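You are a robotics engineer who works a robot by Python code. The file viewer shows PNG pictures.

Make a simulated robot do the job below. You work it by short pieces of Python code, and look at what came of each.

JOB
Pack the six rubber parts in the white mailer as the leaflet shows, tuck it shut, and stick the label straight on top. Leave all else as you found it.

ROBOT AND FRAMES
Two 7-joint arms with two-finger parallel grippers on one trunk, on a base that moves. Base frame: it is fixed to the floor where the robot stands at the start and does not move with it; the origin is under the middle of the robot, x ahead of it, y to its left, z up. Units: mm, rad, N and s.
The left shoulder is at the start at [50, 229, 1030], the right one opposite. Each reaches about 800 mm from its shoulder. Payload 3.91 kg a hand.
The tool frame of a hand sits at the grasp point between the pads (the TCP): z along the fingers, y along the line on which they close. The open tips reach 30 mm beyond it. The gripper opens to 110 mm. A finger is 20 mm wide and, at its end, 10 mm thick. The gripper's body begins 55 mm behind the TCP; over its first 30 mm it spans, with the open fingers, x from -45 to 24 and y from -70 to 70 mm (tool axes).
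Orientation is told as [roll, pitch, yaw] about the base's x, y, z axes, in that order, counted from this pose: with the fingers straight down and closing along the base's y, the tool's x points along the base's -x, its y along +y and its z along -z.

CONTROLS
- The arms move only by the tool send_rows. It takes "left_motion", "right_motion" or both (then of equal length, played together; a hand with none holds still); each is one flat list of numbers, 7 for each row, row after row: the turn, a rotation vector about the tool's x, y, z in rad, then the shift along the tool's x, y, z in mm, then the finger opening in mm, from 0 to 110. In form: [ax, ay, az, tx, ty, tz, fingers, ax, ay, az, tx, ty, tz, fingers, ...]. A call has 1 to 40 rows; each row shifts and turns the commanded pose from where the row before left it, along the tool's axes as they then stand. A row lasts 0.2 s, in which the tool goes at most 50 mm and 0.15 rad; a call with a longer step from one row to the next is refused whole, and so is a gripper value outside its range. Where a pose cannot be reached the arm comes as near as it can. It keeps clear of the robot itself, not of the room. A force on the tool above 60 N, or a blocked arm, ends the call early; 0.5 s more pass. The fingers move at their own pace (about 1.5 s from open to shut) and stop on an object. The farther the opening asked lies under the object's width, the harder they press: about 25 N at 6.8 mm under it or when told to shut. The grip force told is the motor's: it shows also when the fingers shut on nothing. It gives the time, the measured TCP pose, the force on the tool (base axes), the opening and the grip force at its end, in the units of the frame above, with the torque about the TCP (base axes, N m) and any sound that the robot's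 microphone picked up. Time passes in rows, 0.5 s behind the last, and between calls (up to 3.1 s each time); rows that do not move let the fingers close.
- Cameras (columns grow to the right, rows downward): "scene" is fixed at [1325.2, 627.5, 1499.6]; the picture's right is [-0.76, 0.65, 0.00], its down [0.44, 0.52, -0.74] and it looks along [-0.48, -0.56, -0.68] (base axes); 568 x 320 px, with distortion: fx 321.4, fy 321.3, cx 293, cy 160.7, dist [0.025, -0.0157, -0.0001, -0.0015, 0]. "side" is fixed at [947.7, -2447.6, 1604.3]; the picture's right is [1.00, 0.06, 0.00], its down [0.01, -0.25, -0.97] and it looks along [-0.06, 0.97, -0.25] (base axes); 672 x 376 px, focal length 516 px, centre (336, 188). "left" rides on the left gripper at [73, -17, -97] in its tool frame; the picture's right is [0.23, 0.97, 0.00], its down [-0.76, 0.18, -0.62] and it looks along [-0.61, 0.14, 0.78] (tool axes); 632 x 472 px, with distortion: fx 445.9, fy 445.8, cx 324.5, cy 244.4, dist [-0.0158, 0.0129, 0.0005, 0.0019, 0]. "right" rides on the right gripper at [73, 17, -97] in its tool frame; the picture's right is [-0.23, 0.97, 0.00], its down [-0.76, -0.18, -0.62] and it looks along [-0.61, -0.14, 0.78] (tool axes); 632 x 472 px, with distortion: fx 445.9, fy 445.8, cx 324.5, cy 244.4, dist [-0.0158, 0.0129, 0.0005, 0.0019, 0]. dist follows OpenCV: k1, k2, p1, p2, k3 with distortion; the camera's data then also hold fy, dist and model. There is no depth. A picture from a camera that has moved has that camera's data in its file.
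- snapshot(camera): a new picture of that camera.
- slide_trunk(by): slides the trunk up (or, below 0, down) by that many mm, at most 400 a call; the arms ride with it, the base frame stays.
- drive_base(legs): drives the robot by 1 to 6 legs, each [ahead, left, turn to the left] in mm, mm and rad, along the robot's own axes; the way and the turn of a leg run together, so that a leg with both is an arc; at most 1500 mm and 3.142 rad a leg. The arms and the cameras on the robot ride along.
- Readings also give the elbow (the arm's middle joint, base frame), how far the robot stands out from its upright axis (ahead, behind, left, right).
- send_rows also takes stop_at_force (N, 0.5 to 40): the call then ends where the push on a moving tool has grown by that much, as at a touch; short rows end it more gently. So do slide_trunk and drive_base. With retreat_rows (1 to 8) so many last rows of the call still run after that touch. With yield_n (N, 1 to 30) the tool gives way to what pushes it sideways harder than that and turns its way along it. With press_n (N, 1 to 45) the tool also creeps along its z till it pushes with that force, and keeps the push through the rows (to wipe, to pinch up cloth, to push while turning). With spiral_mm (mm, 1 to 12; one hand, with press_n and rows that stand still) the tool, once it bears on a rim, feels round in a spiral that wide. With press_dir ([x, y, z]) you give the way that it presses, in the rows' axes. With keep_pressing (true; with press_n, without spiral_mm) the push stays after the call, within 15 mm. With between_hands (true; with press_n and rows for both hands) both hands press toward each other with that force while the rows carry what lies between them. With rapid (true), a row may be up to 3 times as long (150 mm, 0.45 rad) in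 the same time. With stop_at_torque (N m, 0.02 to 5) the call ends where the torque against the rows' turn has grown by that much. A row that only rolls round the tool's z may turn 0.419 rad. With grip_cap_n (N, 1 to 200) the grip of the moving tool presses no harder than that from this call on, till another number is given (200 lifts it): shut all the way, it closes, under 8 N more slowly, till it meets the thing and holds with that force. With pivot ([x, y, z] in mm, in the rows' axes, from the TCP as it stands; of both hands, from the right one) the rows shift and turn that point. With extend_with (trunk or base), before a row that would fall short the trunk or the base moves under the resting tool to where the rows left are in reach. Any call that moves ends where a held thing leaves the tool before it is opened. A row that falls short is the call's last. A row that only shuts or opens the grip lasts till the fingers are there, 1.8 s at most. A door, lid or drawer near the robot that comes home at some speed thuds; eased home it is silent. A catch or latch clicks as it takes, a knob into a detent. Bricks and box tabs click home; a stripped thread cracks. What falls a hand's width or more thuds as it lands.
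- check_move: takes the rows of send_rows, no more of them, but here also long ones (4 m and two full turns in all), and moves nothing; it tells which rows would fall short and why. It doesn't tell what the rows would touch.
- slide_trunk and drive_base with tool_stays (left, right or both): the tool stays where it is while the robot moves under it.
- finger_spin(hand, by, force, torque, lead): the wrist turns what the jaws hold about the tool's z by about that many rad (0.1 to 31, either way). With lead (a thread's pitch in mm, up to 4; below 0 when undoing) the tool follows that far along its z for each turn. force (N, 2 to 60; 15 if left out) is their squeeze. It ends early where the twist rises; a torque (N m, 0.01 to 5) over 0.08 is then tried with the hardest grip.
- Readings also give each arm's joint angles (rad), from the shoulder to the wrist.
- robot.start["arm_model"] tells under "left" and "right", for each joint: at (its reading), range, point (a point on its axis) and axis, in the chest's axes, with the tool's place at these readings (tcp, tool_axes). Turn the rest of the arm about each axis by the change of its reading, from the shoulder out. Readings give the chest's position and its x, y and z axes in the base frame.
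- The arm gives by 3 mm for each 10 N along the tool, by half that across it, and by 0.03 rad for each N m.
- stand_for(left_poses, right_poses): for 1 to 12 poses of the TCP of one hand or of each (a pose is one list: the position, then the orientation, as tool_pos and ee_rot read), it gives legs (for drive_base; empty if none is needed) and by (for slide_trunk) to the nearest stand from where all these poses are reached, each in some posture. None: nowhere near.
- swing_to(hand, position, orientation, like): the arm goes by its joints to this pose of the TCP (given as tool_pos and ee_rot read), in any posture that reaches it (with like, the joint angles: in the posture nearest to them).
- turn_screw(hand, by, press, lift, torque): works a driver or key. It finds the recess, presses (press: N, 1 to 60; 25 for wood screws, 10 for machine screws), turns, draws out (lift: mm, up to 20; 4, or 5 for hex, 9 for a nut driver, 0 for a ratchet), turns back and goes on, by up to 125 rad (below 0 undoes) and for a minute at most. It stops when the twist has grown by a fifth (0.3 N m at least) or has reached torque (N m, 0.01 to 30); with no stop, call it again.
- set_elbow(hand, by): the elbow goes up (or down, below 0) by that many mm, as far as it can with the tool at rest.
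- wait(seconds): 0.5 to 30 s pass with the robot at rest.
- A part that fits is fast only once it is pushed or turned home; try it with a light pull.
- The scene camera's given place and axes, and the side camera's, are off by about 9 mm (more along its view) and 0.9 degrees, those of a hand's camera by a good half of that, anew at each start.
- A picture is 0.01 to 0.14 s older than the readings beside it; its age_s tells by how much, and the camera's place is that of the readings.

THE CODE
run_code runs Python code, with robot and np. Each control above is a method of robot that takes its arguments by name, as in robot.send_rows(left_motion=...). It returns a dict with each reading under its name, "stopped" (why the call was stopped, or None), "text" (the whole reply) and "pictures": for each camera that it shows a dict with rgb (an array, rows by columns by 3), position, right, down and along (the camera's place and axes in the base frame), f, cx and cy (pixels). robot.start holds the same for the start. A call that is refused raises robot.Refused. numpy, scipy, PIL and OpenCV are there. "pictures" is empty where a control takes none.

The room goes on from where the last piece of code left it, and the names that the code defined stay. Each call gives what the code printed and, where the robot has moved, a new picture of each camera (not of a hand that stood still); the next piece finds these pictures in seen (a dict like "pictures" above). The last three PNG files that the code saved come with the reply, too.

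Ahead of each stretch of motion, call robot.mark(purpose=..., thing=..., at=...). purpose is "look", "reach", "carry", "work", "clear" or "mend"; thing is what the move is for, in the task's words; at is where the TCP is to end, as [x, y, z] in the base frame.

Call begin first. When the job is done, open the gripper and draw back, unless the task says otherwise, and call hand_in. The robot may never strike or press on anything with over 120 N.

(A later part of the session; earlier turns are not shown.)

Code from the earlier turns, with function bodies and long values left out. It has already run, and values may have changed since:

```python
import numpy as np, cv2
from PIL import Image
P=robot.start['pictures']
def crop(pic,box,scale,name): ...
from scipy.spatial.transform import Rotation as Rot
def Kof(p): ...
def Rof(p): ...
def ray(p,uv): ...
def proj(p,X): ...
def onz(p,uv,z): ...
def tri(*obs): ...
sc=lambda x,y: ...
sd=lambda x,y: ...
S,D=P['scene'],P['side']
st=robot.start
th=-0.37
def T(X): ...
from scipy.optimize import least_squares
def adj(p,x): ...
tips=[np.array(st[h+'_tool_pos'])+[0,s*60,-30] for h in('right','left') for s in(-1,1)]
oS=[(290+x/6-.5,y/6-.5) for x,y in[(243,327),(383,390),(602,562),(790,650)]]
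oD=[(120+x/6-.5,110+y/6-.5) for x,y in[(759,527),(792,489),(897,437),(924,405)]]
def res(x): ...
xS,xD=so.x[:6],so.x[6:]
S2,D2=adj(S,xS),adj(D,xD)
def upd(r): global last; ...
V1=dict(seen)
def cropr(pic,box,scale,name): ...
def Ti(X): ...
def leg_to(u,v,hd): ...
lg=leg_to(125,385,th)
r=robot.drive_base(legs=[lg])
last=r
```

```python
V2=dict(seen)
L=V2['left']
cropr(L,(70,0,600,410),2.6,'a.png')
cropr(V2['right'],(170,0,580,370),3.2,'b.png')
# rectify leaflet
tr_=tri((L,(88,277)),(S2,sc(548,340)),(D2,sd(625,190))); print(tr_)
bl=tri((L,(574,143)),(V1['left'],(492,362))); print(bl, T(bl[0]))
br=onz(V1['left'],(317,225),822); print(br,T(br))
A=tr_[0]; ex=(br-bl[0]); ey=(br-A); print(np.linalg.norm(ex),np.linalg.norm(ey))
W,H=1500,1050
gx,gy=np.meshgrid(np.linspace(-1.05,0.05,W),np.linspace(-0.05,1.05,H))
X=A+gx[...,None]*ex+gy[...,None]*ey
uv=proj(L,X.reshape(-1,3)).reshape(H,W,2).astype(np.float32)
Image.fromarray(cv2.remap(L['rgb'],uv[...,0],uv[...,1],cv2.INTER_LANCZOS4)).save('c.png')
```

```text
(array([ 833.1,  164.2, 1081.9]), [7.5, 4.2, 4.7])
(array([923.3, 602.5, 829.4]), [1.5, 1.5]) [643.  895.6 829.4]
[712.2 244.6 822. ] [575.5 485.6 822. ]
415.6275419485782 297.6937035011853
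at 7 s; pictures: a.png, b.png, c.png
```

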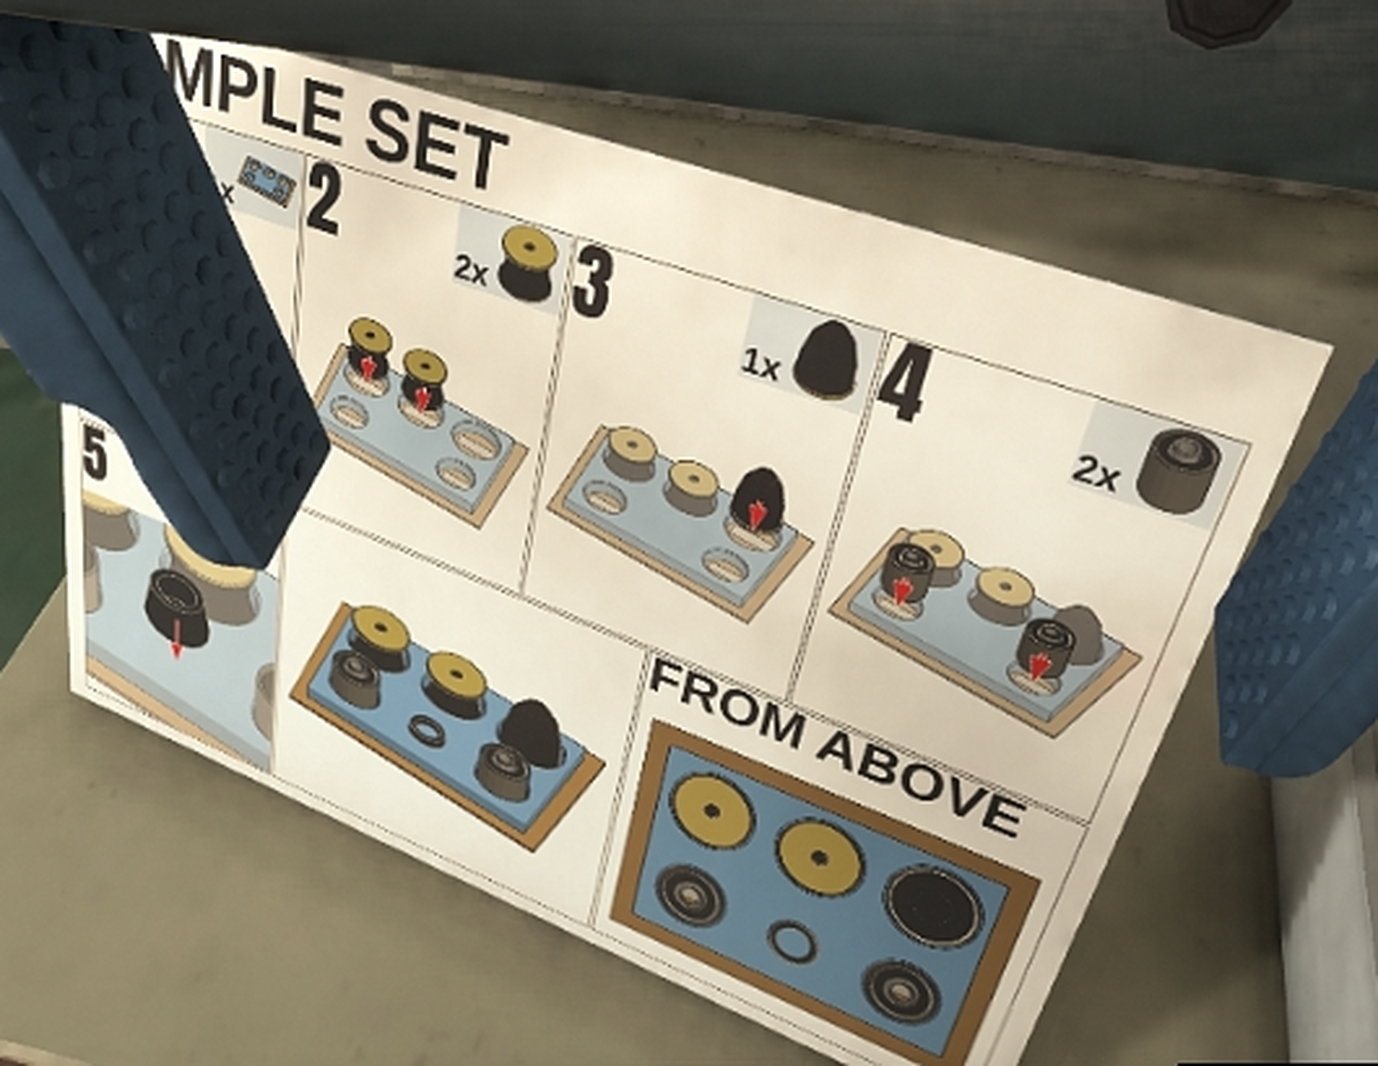

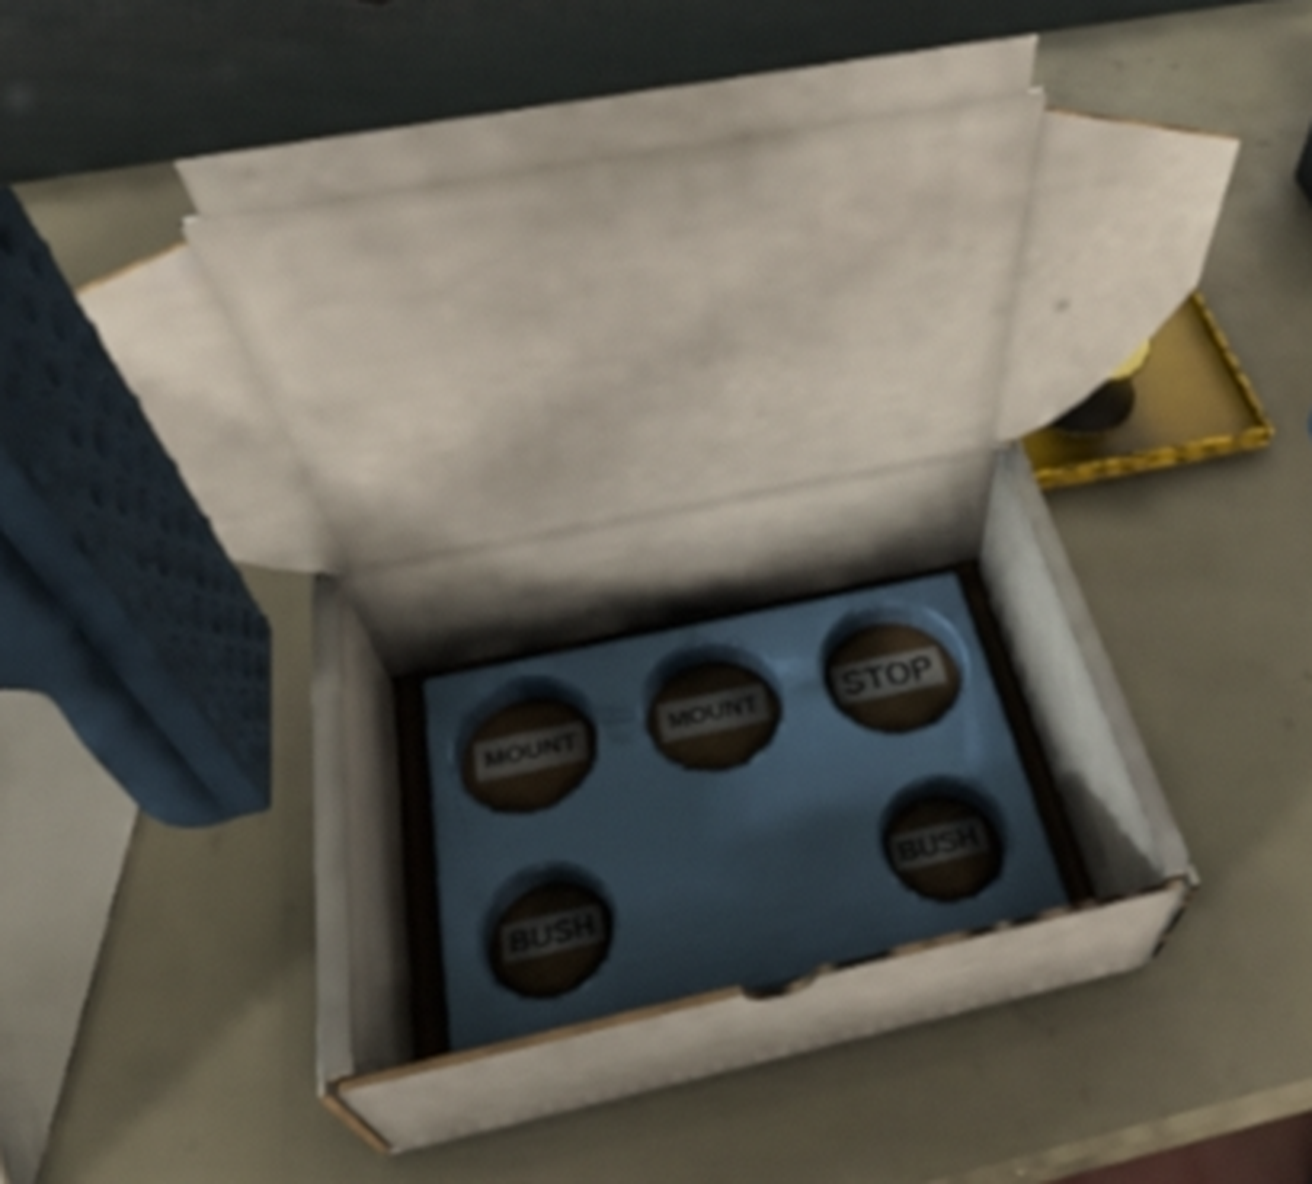

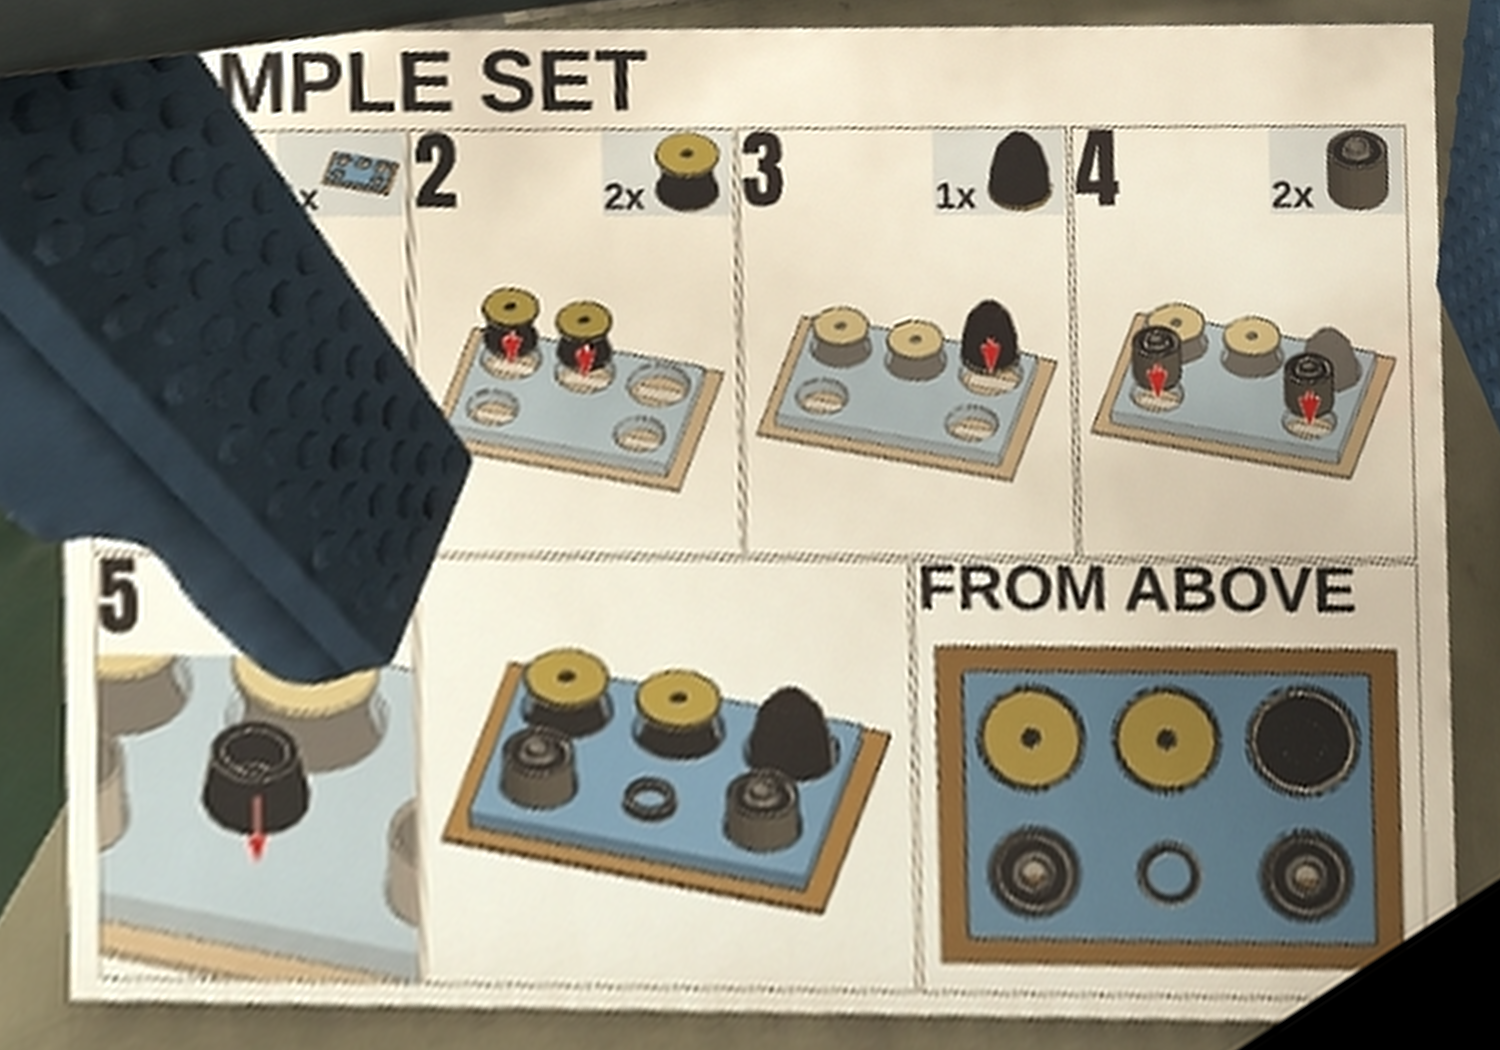

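```python
def cr(box,s): return lambda x,y:(box[2]-x/s-.5,box[3]-y/s-.5)
f2=cr((170,0,580,370),3.2); f1=cr((120,130,600,370),3); f1l=cr((0,50,260,360),4)
PIC={'R1':('right',V1['right']),'L1':('left',V1['left']),'R2':('right',V2['right']),'L2':('left',V2['left']),'R0':('right',P['right']),'L0':('left',P['left']),'S':('scene',S),'D':('side',D)}
OBS={
'foamBL':{'R2':f2(424,680),'R1':f1(208,310),'L1':f1l(333,390)},
'M1':{'R2':f2(528,751),'R1':f1(260,383),'L1':f1l(388,516)},
'M2':{'R2':f2(713,712),'R1':f1(400,398)},
'ST':{'R2':f2(888,674),'R1':f1(544,413)},
'BR':{'R2':f2(939,843),'R1':f1(505,541)},
'FLtop':{'R2':f2(326,1096),'L1':f1l(97,568),'S':sc(668,455)},
'FLbot':{'R2':f2(388,1153),'L1':f1l(64,710)},
'FRtop':{'R2':f2(1190,882),'R1':f1(580,577),'S':sc(541,298),'D':sd(352,428),'R0':(436,274)},
'FRbot':{'R2':f2(1148,965),'R1':f1(610,678),'L1':f1l(921,1167),'D':sd(352,498)},
'lidTL':{'R2':f2(184,220),'S':sc(466,298),'D':sd(612,228)},
'lidTR':{'R2':f2(1044,88),'S':sc(364,165),'D':sd(514,268)},
'wingR':{'R2':f2(1239,141),'S':sc(341,159),'D':sd(481,322)},
'wingL':{'R2':f2(76,296),'S':sc(500,375)},
'trayNR':{'R2':f2(1273,428),'R1':f1(975,325),'S':sc(302,326)},
'trayFR':{'R1':f1(997,68),'S':sc(101,361),'D':sd(683,598)},
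'mountRtop':{'R1':f1(835,204),'S':sc(276,342),'D':sd(549,506)},
'leafTR':{'L2':(88,277),'S':sc(548,340),'D':sd(625,190)},
'leafBL':{'L2':(574,143),'L1':(492,362),'S':sc(962,1166)},
'labNL':{'R1':f1(1227,234),'S':sc(256,220),'D':sd(432,532)},
'blkFL':{'R1':f1(1172,38),'S':sc(108,250),'D':sd(590,548)},
}
CAL={'scene':xS,'side':xD,'left':np.zeros(6),'right':np.zeros(6)}
def cal(kind,p,x=None):
    x=CAL[kind] if x is None else x
    if kind in('scene','side'): return adj(p,x)
    q=dict(p); R0=Rof(p); R=Rot.from_rotvec(x[:3]).as_matrix()@R0; q['right'],q['down'],q['along']=R; q['position']=np.array(p['position'])+R0.T@x[3:6]; return q
def C(n): return cal(*PIC[n])
for k,o in OBS.items():
    X,e=tri(*[(C(n),uv) for n,uv in o.items()]); print(k,T(X),e)
cropr(V2['right'],(100,170,200,270),9,'a.png');cropr(V2['right'],(470,90,570,190),9,'b.png')
```

```text
foamBL [714.4 352.2 846.3] [2.1, 3.7, 4.3]
M1 [684.3 318.1 834.8] [3.1, 3.7, 4.5]
M2 [687.7 252.9 825.9] [0.3, 0.3]
ST [688.9 185.  825.5] [0.3, 0.3]
BR [621.2 183.6 824. ] [0.4, 0.4]
FLtop [566.7 376.2 898.2] [3.7, 4.5, 1.7]
FLbot [557.  370.5 847.8] [1.6, 1.6]
FRtop [563.3 122.  883.4] [7.6, 13.0, 8.3, 14.4, 36.8]
FRbot [568.2 124.2 825.3] [3.7, 3.4, 5.8, 2.3]
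lidTL [ 736.3  367.6 1059.6] [0.8, 2.2, 2.2]
lidTR [ 738.1  141.2 1060.3] [3.8, 5.5, 4.5]
wingR [ 738.2   72.1 1029.1] [1.1, 0.4, 1.2]
wingL [ 733.8  409.2 1032.6] [8.3, 8.3]
trayNR [765.6  -5.9 827.8] [0.8, 1.3, 2.0]
trayFR [963.8  -3.6 826. ] [1.7, 4.7, 4.8]
mountRtop [806.2  68.9 862.7] [2.5, 1.4, 2.8]
leafTR [ 717.4  454.4 1081.9] [7.5, 4.2, 4.7]
leafBL [645.1 896.3 827.1] [3.1, 0.5, 3.3]
labNL [ 780.8 -109.8  891.7] [2.0, 1.6, 2.1]
blkFL [924.2 -91.8 890.6] [3.1, 4.4, 3.6]
at 7 s; pictures: a.png, b.png
```

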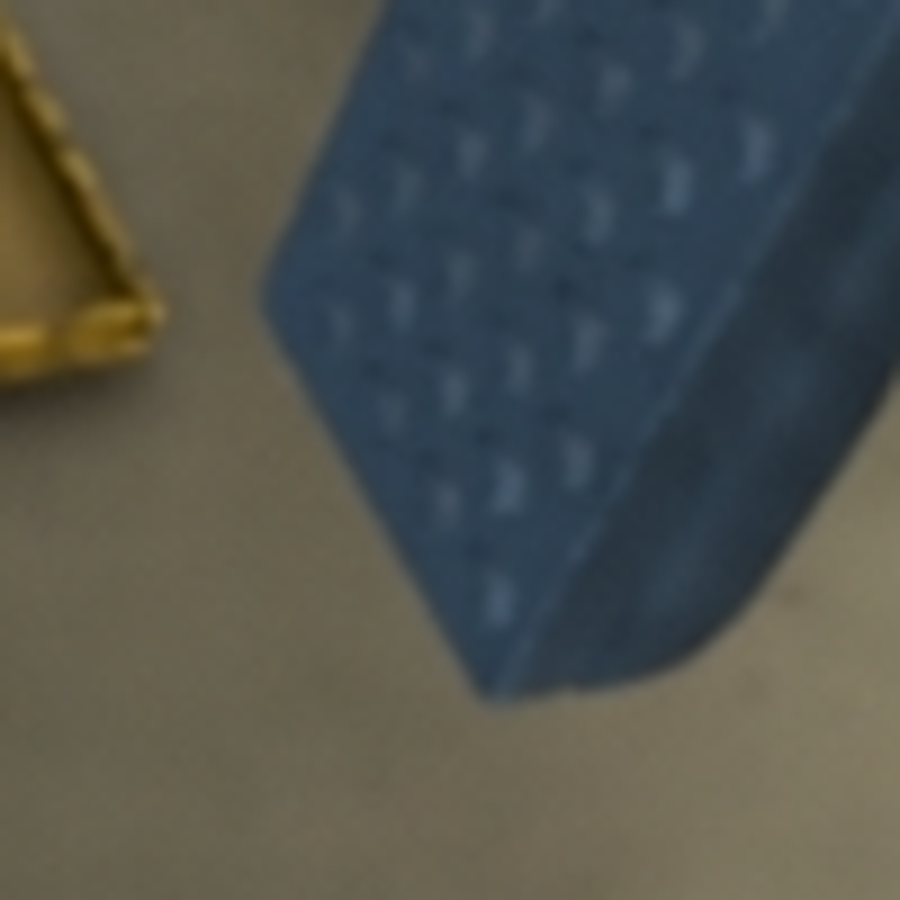

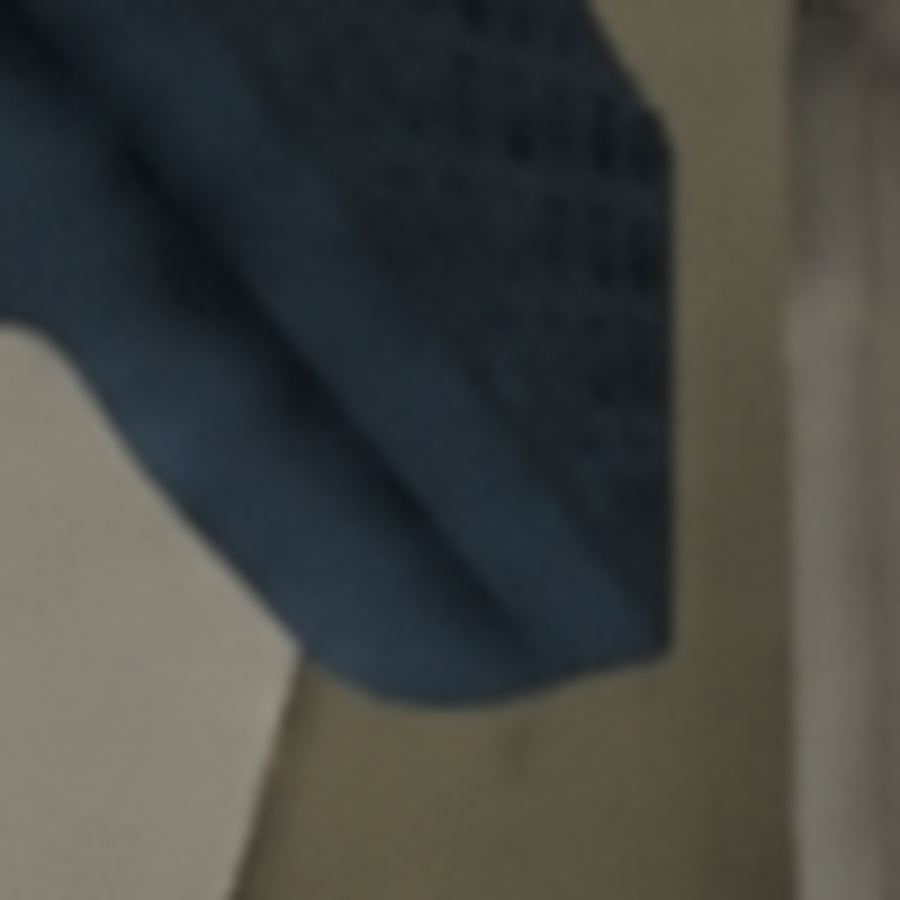

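```python
OBS['FRtop'].pop('R0'); OBS['FRbot']['R0']=(436,274); OBS.pop('wingL')
R0m=np.diag([-1.,1,-1])
def Rtool(e): return Rot.from_euler('xyz',e).as_matrix()@R0m
def toolcam(h):
    p=P[h]; Rt=Rtool(st[h+'_ee_rot']); t=np.array(st[h+'_tool_pos']); q=dict(p)
    q['position']=Rt.T@(p['position']-t); q['right'],q['down'],q['along']=Rof(p)@Rt; return q
TC={h:toolcam(h) for h in('left','right')}
print(TC['right']['position'],TC['left']['position'])
FT=np.array([[-10,-55,30],[10,-55,30],[-10,55,30],[10,55,30.]])
FO={'right':np.array([(170.6,236.2),(144.8,191.1),(494.8,174.2),(495.1,116.5)]),'left':np.array([(132.5,171),(130,115),(474,235),(498,191)])}
for h in FO: print(h,proj(TC[h],FT)-FO[h])
cropr(V2['left'],(70,90,170,190),9,'a.png');cropr(V2['left'],(440,170,540,270),9,'b.png')
```

```text
[ 71.6  17.8 -97.7] [ 72.7 -18.7 -96.4]
right [[ 8.6 -4.9]
 [ 8.9 -6.6]
 [-0.5 -4.7]
 [-0.7 -5.2]]
left [[24.3  4.7]
 [26.8  3.1]
 [-2.   1.6]
 [-0.2 -1. ]]
at 7 s; pictures: a.png, b.png
```

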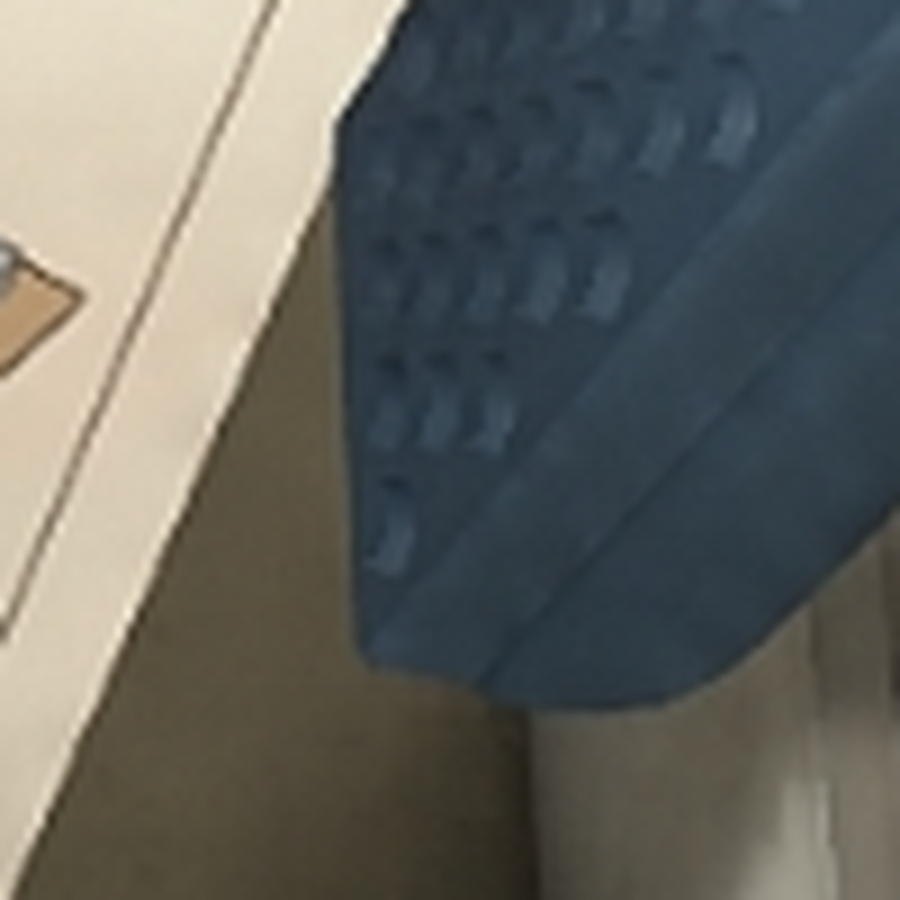

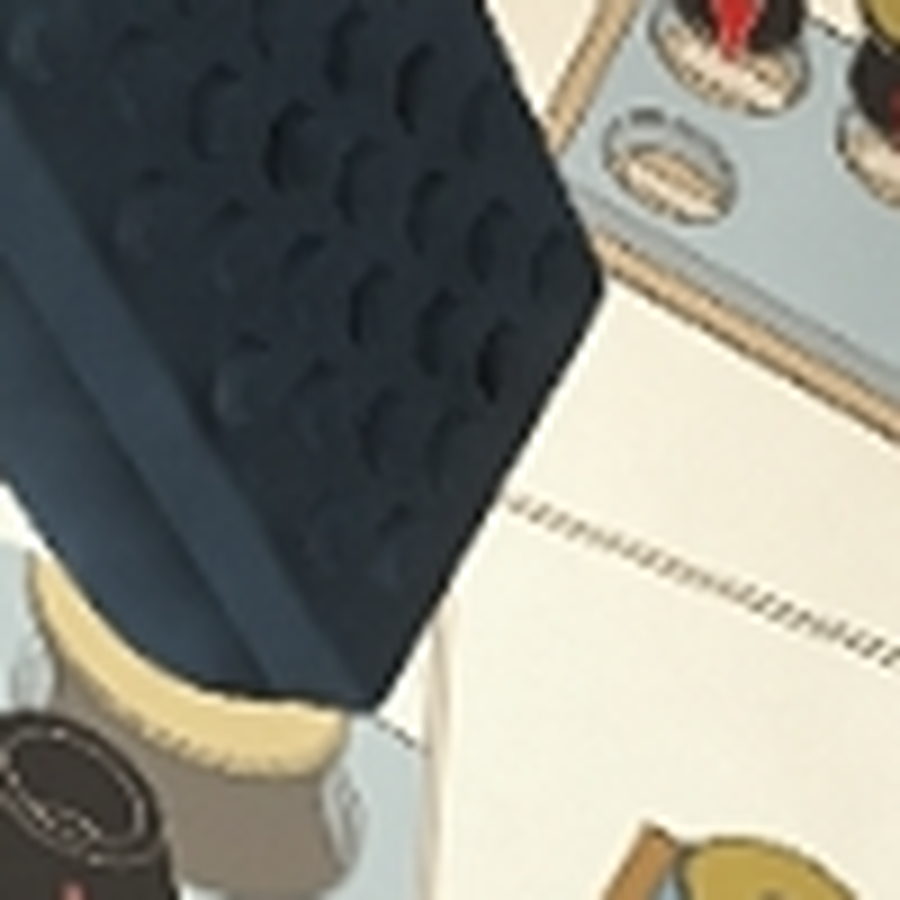

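```python
FO['left']=np.array([(132.3,175.9),(129.8,115.9),(472.2,237.5),(497.9,190.4)])
TC['right']['position']=np.array([73,17,-97.]);TC['left']['position']=np.array([73,-17,-97.])
SIG={'scene':0.7,'side':0.6,'left':1.0,'right':1.0}
kinds=['scene','side','left','right']
def BA(verbose=True):
    names=list(OBS); X0=np.array([tri(*[(C(n),uv) for n,uv in OBS[k].items()])[0] for k in names])
    def unpack(x): return {k:x[6*i:6*i+6]*[.01,.01,.01,1,1,1] for i,k in enumerate(kinds)},x[24:27],x[27:].reshape(-1,3)
    def rs(x,rep=False):
        c,fg,X=unpack(x); cams={n:cal(k,p,c[k]) for n,(k,p) in PIC.items()}; r=[]
        for n in cams:
            idx=[i for i,k in enumerate(names) if n in OBS[k]]
            if not idx: continue
            e=proj(cams[n],X[idx])-np.array([OBS[names[i]][n] for i in idx]); r.append((e/SIG[PIC[n][0]]).ravel())
            if rep: print(n,{names[i]:np.round(q,1).tolist() for i,q in zip(idx,e) if np.linalg.norm(q)>1.5})
        r.append(((proj(cams['S'],tips)-oS)/0.6).ravel()); r.append(((proj(cams['D'],tips)-oD)/0.5).ravel())
        F=np.sign(FT)*(np.array([10,55,30])+fg)
        for h in FO:
            e=proj(cal(h,TC[h],c[h]),F)-FO[h]; r.append((e/1.0).ravel())
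            if rep: print(h,'fingers',e.ravel())
        for k in kinds:
            sr,sp=(0.01,6) if k in('scene','side') else (0.006,3.5)
            r.append(c[k][:3]/sr); r.append(c[k][3:]/sp)
        r.append(fg/0.7)
        return np.concatenate(r)
    x0=np.concatenate([np.concatenate([CAL[k]/[.01,.01,.01,1,1,1] for k in kinds]),np.zeros(3),X0.ravel()])
    so=least_squares(rs,x0,loss='soft_l1',f_scale=1.5); c,fg,X=unpack(so.x)
    if verbose:
        rs(so.x,True); print('fg',fg)
        for k in kinds: print(k,c[k][:3]*1000,c[k][3:])
    CAL.update(c); return dict(zip(names,X))
PT=BA()
for k,X in PT.items(): print(k,T(X))
```

```text
R1 {'FRbot': [1.9, 0.4]}
L1 {}
R2 {}
L2 {}
R0 {}
S {'lidTR': [-0.1, -1.5], 'blkFL': [2.0, 0.3]}
D {'leafTR': [1.2, -1.0]}
right fingers [ 0.3  0.6  0.1  0.3 -0.  -0.9 -0.1 -0.2]
left fingers [ 0.1 -0.2 -0.1  0.1 -0.3  0.5  0.2 -0.2]
fg [-0.4  0.2 -0.1]
scene [ -2.6 -16.3   4.3] [-0.4  9.7 14. ]
side [3.9 3.5 1.4] [-3.9 -1.5 -2.4]
left [ 3.1 -1.9 -8.5] [ 1.4 -2.1  9.7]
right [ 9.5  1.  -2.1] [ 2.7 -2.2  3.6]
foamBL [721.5 356.4 839.3]
M1 [691.2 322.3 827.1]
M2 [691.1 254.3 828.3]
ST [692.4 186.8 827.5]
BR [625.2 185.6 825.3]
FLtop [567.3 377.6 898.6]
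FLbot [567.8 377.4 825.1]
FRtop [571.3 128.7 897.1]
FRbot [569.4 129.1 824. ]
lidTL [ 735.5  368.2 1062.1]
lidTR [ 738.7  140.1 1061.1]
wingR [ 738.7   74.1 1030.2]
trayNR [768.4  -3.5 830.9]
trayFR [966.9  -2.9 828.6]
mountRtop [807.8  69.5 864.1]
leafTR [ 717.9  459.9 1085.1]
leafBL [647.2 897.3 827.7]
labNL [ 782.5 -108.6  892.9]
blkFL [923.7 -89.  892.2]
at 7 s; pictures: none, as the robot has not moved
```

```python
def Tv(X):
    c,s=np.cos(th),np.sin(th); return np.array(X,float)@np.array([[c,s,0],[-s,c,0],[0,0,1]])
def rect(p,u0,u1,v0,v1,z,s=4,gain=1.0,grid=20):
    # picture: up = +u, left = +v
    W,H=int((v1-v0)*s),int((u1-u0)*s)
    gv,gu=np.meshgrid(v1-(np.arange(W)+.5)/s,u1-(np.arange(H)+.5)/s)
    X=Tv(np.stack([gu,gv,np.full_like(gu,z)],-1).reshape(-1,3))
    uv=proj(p,X).reshape(H,W,2).astype(np.float32)
    a=cv2.remap(p['rgb'],uv[...,0],uv[...,1],cv2.INTER_CUBIC)
    a=(255*(a/255.)**(1/gain)).astype(np.uint8).copy()
    if grid:
        for u in range(int(np.ceil(u0/grid))*grid,int(u1),grid):
            y=int((u1-u)*s); cv2.line(a,(0,y),(12,y),(255,255,0),1); cv2.putText(a,str(u),(14,y+4),0,0.4,(255,255,0),1)
            for v in range(int(np.ceil(v0/grid))*grid,int(v1),grid): cv2.circle(a,(int((v1-v)*s),y),1,(255,0,0),-1)
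        for v in range(int(np.ceil(v0/grid))*grid,int(v1),grid):
            x=int((v1-v)*s); cv2.line(a,(x,0),(x,12),(255,255,0),1); cv2.putText(a,str(v),(x-12,24),0,0.4,(255,255,0),1)
    return a
def sv(a,n): Image.fromarray(a).save(n)
sv(rect(C('R2'),570,750,120,390,840,5,1.6),'a.png')
def zoom(p,box,s,gain=1.0,rot=False):
    a=np.array(Image.fromarray(p['rgb']).crop(box).resize((int((box[2]-box[0])*s),int((box[3]-box[1])*s)),Image.BICUBIC))
    a=(255*(a/255.)**(1/gain)).astype(np.uint8)
    return a[::-1,::-1].copy() if rot else a
snaps=[robot.snapshot(camera='scene')['pictures']['scene'] for i in range(4)]
Sm=dict(S); Sm['rgb']=np.mean([q['rgb'] for q in snaps+[S,V1['scene'],V2['scene']]],0).astype(np.uint8)
sv(zoom(Sm,(200,95,285,160),14,1.6),'b.png')
sv(zoom(D,(315,205,385,245),16,1.6),'c.png')
```

```text
at 7 s; pictures: a.png, b.png, c.png
```

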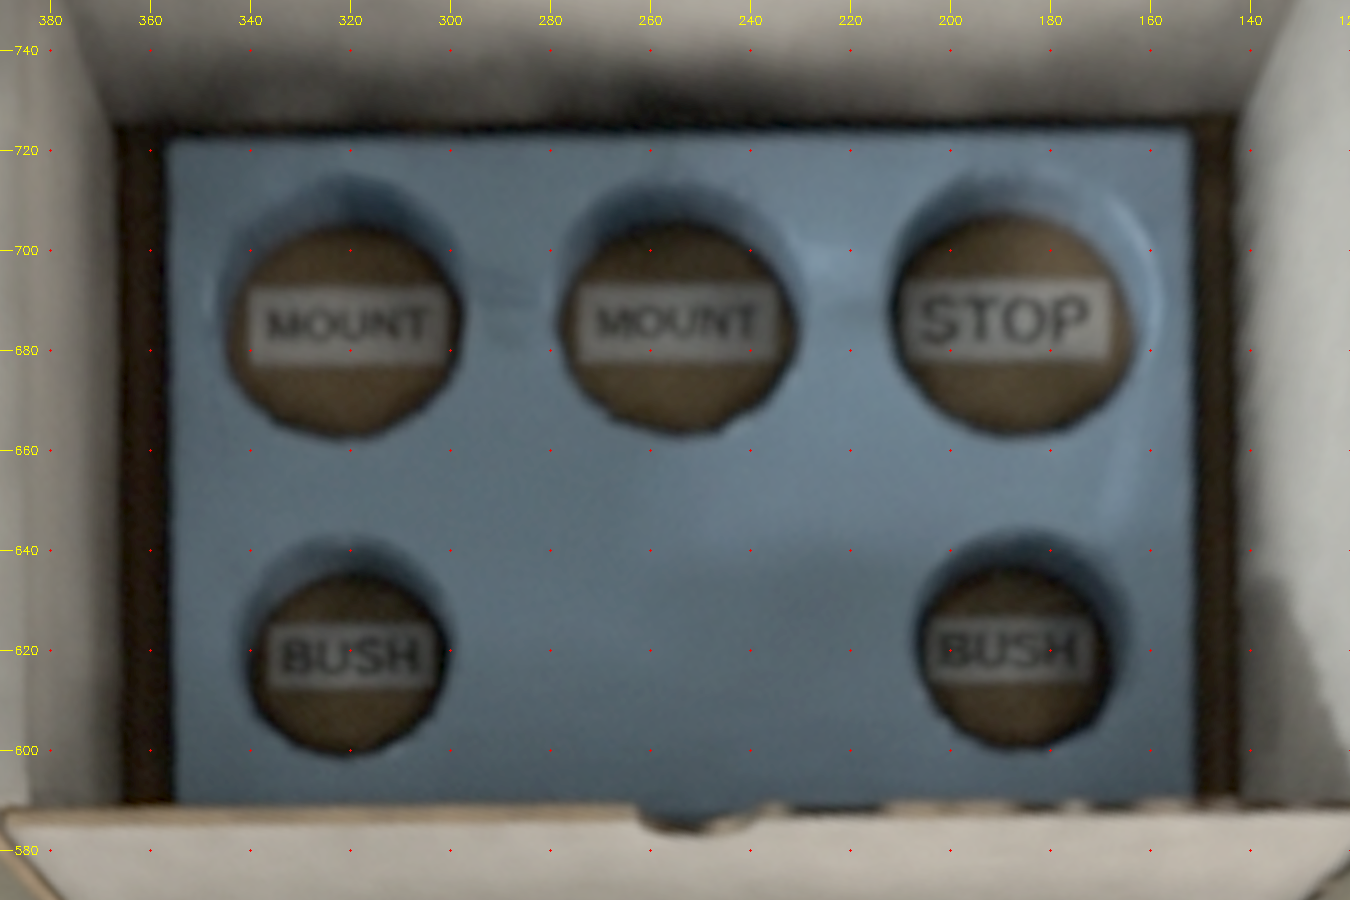

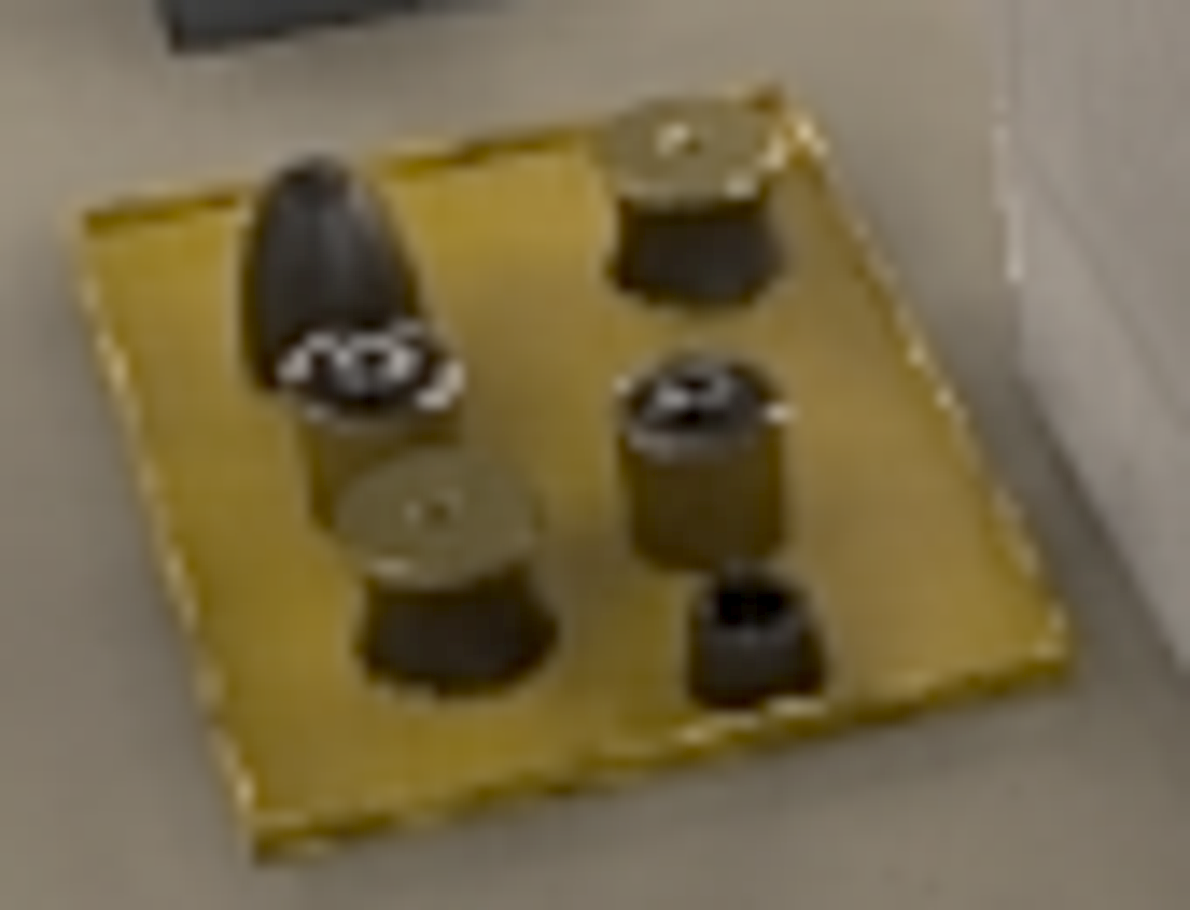

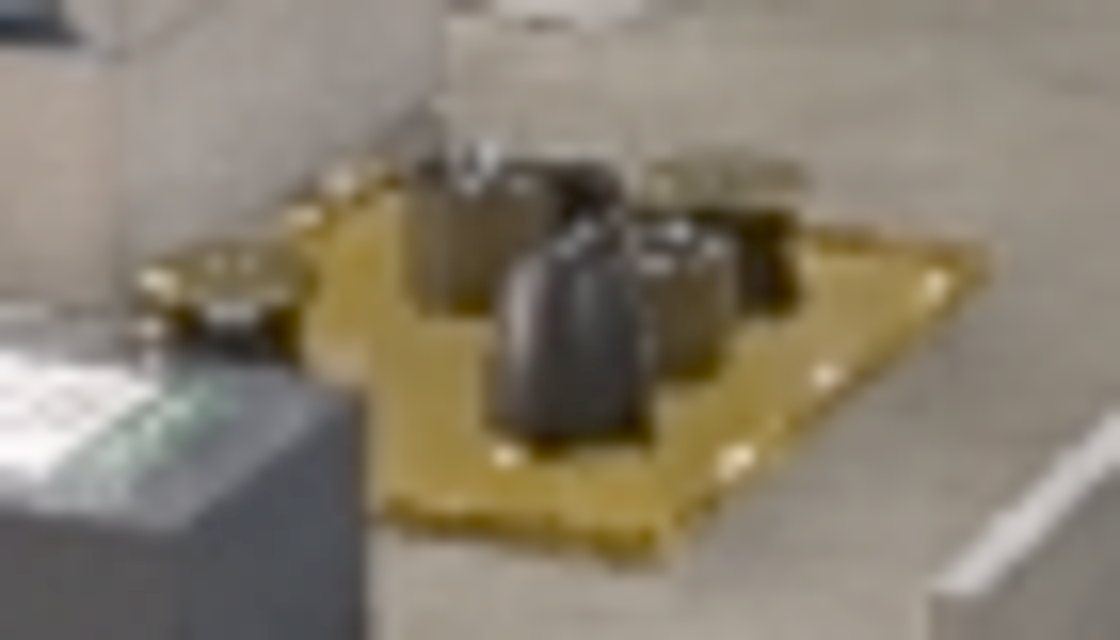

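```python
zs=lambda x,y:(200+x/14-.5,95+y/14-.5); zd=lambda x,y:(315+x/16-.5,205+y/16-.5)
cS,cD=C('S'),C('D')
for k,(a,b) in {'mountR':((690,150),(228,272)),'mountL':((437,515),(725,178)),'bushN':((700,400),(478,172)),'bushF':((372,368),(672,245)),'stop':((318,170),(580,228)),'foot':((752,600),(575,178))}.items():
    X,e=tri((cS,zs(*a)),(cD,zd(*b))); print(k,T(X),e)
for k,a in {'mountR':(695,262),'mountL':(458,635),'bushN':(712,530),'stop':(335,355),'foot':(757,675)}.items(): print(k,T(onz(cS,zs(*a),827)))
print(T(onz(cS,zs(1070,660),830)),T(onz(cS,zs(255,850),830)))
AM=st['arm_model']
def fk(h,q,chest,CR):
    m=AM[h]; R=np.eye(3); t=np.zeros(3); P_=[]
    for i in range(7):
        p=np.array(m['point'][i]); a=np.array(m['axis'][i]); a=a/np.linalg.norm(a)
        P_.append(R@p+t)
        Ri=Rot.from_rotvec(a*(q[i]-m['at'][i])).as_matrix()
        t=R@(p-Ri@p)+t; R=R@Ri
    tcp=R@np.array(m['tcp'])+t; Rt=R@np.array(m['tool_axes']).T
    return CR@tcp+chest,CR@Rt,np.array(P_)@CR.T+chest
for h in('left','right'):
    CR=np.array(last['chest axes']).T
    a,b,c=fk(h,last[h+'_joint angles'],np.array(last['chest position']),CR); print(a,last[h+'_tool_pos'],c[3],last[h+'_elbow'])
    pp=np.array(AM[h]['point']); print(np.linalg.norm(pp[3]-pp[1]),np.linalg.norm(pp[5]-pp[3]))
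sv(zoom(V2['side'],(170,40,420,376),4,1.3),'a.png')
```

```text
mountR [806.6  69.1 862.2] [0.7, 0.7]
mountL [902.3 206.1 863.6] [0.0, 0.0]
bushN [833.2 181.7 863.7] [0.7, 0.7]
bushF [908.  144.8 863.5] [3.0, 3.0]
stop [905.9  85.9 885. ] [1.3, 1.3]
foot [837.8 240.8 846. ] [2.1, 2.1]
mountR [808.6  69.2 827. ]
mountL [901.5 206.  827. ]
bushN [833.3 185.1 827. ]
stop [907.5  81.4 827. ]
foot [837.2 243.9 827. ]
[765.5 266.  830. ] [961.5 271.9 830. ]
[ 729.3  337.1 1210.5] [730.9, 335.2, 1209.5] [ 674.2  602.9 1271.4] [677.3, 602.5, 1270.4]
310.6673623025116 300.64778395990214
[ 570.8   47.3 1220.1] [572.0, 47.3, 1220.1] [ 403.6 -165.6 1279.1] [406.5, -165.2, 1277.0]
310.65126750103565 300.7033255552721
at 7 s; pictures: a.png
```

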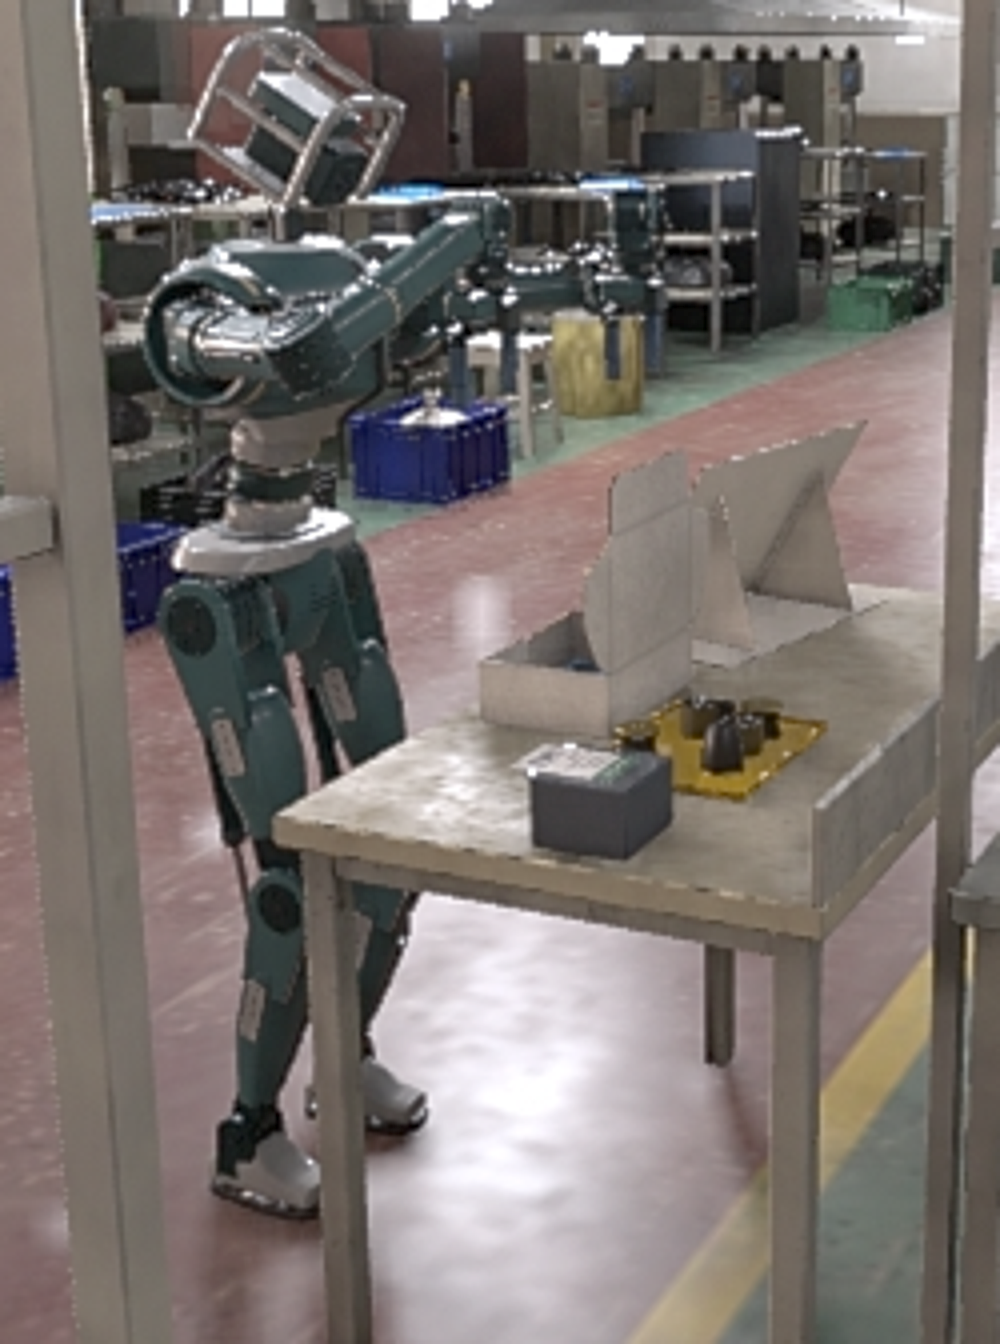

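```python
Rz=lambda a:Rot.from_euler('z',a).as_matrix()
Ry=lambda a:Rot.from_euler('y',a).as_matrix()
Rx=lambda a:Rot.from_euler('x',a).as_matrix()
def Rh(yaw,tilt=0,roll=0):
    # table frame; tilt>0: fingers point forward, wrist leans back to the camera side
    return Rz(np.radians(yaw))@Ry(-np.radians(tilt))@Rx(np.radians(roll))@R0m
def ik(h,q0,p,R,chest,CR,n=60):
    q=np.array(q0,float); rg=np.array(AM[h]['range'])
    for it in range(n):
        t,Rt,Pj=fk(h,q,chest,CR); e=np.r_[(p-t)/300,Rot.from_matrix(R@Rt.T).as_rotvec()]
        if np.linalg.norm(e)<1e-4: break
        J=np.zeros((6,7)); Rr=np.eye(3)
        for i in range(7):
            a=np.array(AM[h]['axis'][i]); w=CR@Rr@a; J[:3,i]=np.cross(w,t-Pj[i])/300; J[3:,i]=w
            Rr=Rr@Rot.from_rotvec(a/np.linalg.norm(a)*(q[i]-AM[h]['at'][i])).as_matrix()
        dq=J.T@np.linalg.solve(J@J.T+1e-4*np.eye(6),e); dq*=min(1,0.2/np.abs(dq).max())
        q=np.clip(q+dq,rg[:,0],rg[:,1])
    return q,np.linalg.norm(e),Pj
lidpts=np.array([[737,v,z] for v in np.arange(140,369,8) for z in np.arange(830,1129,8)]+[[737,v,z] for v in np.arange(74,141,6) for z in np.arange(940,1041,8)],float)
def segd(A,B,X):
    d=B-A; t=np.clip((X-A)@d/(d@d),0,1); return np.linalg.norm(X-A-t[:,None]*d,axis=1).min()
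parts={'mountR':(807,69),'mountL':(902,206),'stop':(906,84),'bushN':(833,183),'bushF':(907,146),'foot':(837,242)}
for u0,v0 in((340,250),(370,250),(340,180),(370,180)):
  for yaw,tilt in((90,15),(90,22)):
    out=[]
    for k,(u,v) in parts.items():
        R=Rh(yaw,tilt); p=np.array([u,v,868.]); W=p-190*R[:,2]; Sh=np.array([u0+50,v0-229,1260.])
        d=np.linalg.norm(W-Sh); ax=(W-Sh)/d; a=(310.7**2-300.7**2+d*d)/(2*d); rr=np.sqrt(max(0,310.7**2-a*a))
        side=np.cross(ax,[0,0,1]); side/=np.linalg.norm(side); up=np.cross(side,ax)
        out.append((k,int(d),[int(segd(Sh+a*ax+rr*(np.cos(s)*side+np.sin(s)*up),W,lidpts)) for s in np.radians([-40,-20,0,30])]))
    print(u0,v0,yaw,tilt,out)
for k,(x,y) in {'pelvis front':(356,535),'pelvis back':(172,555),'chest front':(385,350),'thigh front R':(300,740),'thigh front L':(405,720)}.items():
    o,v=ray(cD,(170+x/4,40+y/4)); o,v=T(o),T(v); vv=382.6+(-130 if k.endswith('R') else 130 if k.endswith('L') else 0); print(k,o+v*(vv-o[1])/v[1]-[119.5,0,0])
```

```text
340 250 90 15 [('mountR', 466, [83, 87, 89, 89]), ('mountL', 569, [40, 62, 84, 85]), ('stop', 556, [99, 116, 128, 139]), ('bushN', 502, [23, 44, 63, 80]), ('bushF', 562, [63, 83, 100, 118]), ('foot', 522, [19, 42, 51, 52])]
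340 250 90 22 [('mountR', 470, [99, 103, 103, 103]), ('mountL', 567, [41, 63, 83, 99]), ('stop', 559, [111, 126, 137, 146]), ('bushN', 501, [30, 48, 63, 79]), ('bushF', 562, [72, 90, 105, 120]), ('foot', 518, [13, 35, 60, 62])]
370 250 90 15 [('mountR', 439, [84, 88, 89, 89]), ('mountL', 542, [42, 70, 95, 105]), ('stop', 529, [108, 125, 138, 150]), ('bushN', 476, [27, 50, 69, 86]), ('bushF', 535, [71, 94, 112, 131]), ('foot', 496, [14, 43, 62, 64])]
370 250 90 22 [('mountR', 443, [100, 103, 103, 103]), ('mountL', 540, [48, 73, 95, 117]), ('stop', 531, [120, 136, 147, 157]), ('bushN', 474, [36, 53, 68, 85]), ('bushF', 535, [82, 101, 117, 133]), ('foot', 492, [11, 39, 66, 73])]
340 180 90 15 [('mountR', 471, [87, 89, 89, 89]), ('mountL', 589, [53, 69, 84, 86]), ('stop', 562, [115, 128, 138, 146]), ('bushN', 522, [33, 52, 68, 83]), ('bushF', 576, [77, 93, 106, 119]), ('foot', 549, [26, 47, 54, 53])]
340 180 90 22 [('mountR', 471, [103, 103, 103, 103]), ('mountL', 585, [54, 71, 85, 102]), ('stop', 562, [128, 140, 148, 154]), ('bushN', 518, [41, 56, 68, 81]), ('bushF', 573, [87, 101, 113, 123]), ('foot', 542, [20, 41, 62, 65])]
370 180 90 15 [('mountR', 444, [88, 89, 89, 89]), ('mountL', 564, [56, 79, 98, 108]), ('stop', 535, [124, 139, 149, 156]), ('bushN', 497, [39, 58, 74, 88]), ('bushF', 549, [87, 105, 120, 134]), ('foot', 525, [22, 50, 66, 66])]
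370 180 90 22 [('mountR', 445, [103, 103, 103, 103]), ('mountL', 559, [63, 83, 100, 119]), ('stop', 535, [137, 150, 158, 164]), ('bushN', 492, [47, 62, 74, 87]), ('bushF', 546, [98, 114, 126, 138]), ('foot', 518, [23, 48, 70, 75])]
pelvis front [115.4 382.6 963.2]
pelvis back [-198.4  382.6  903.2]
chest front [ 172.   382.6 1220.1]
thigh front R [ 99.4 252.6 705.9]
thigh front L [102.4 512.6 657. ]
at 7 s; pictures: none, as the robot has not moved
```

```python
def show(r):
    print('t',r['time_s'],'stopped:',r['stopped'])
    for h in('left','right'):
        R=Rz(-th)@Rtool(r[h+'_ee_rot'])
        print(h,'pos',T(r[h+'_tool_pos']),'z',np.round(R[:,2],3).tolist(),'y',np.round(R[:,1],3).tolist(),'F',T(r[h+'_contact_force']),'w',r[h+'_gripper_width'],'gf',r[h+'_gripper_force'],'elbow',T(r[h+'_elbow']),'q',r[h+'_joint angles'])
    print('base',T(list(r['robot x, y, heading'][:2])+[0])[:2],r['robot x, y, heading'][2],'chest',T(r['chest position']))
    known=('time_s','left_','right_','trunk travel','robot x','stands out','chest')
    for l in r['text'].split('\n'):
        if not l.startswith(known) or 'mean' in l: print('  >',l)
lg=leg_to(345,230,-0.361); print(lg)
robot.mark(purpose='reach',thing='rubber parts (drive up to the mailer)',at=Ti([345+394,230-135,1219]).tolist())
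last=robot.drive_base(legs=[lg]); show(last)
```

```text
[224.08840859507012, -154.63918904794562, 0.0]
t 9.3 stopped: None
left pos [ 787.8  425.6 1209.2] z [-0.001, -0.0, -1.0] y [-0.009, 1.0, 0.0] F [-0.3 -0.1 -0.7] w 109.9 gf 0.1 elbow [ 639.2  654.5 1268.6] q [1.58, 0.723, -1.127, 1.777, 1.676, -2.009, 1.079]
right pos [ 745.9   98.5 1219.2] z [-0.001, -0.001, -1.0] y [-0.01, 1.0, -0.001] F [-0.2  0.3 -0.4] w 109.9 gf 0.0 elbow [ 666.7 -162.  1279.1] q [1.609, 0.618, -1.115, 1.904, -1.37, 2.009, -1.803]
base [350.4 227. ] -0.363 chest [ 349.3  231.7 1259.3]
at 9 s; pictures: scene, right, left, side
```

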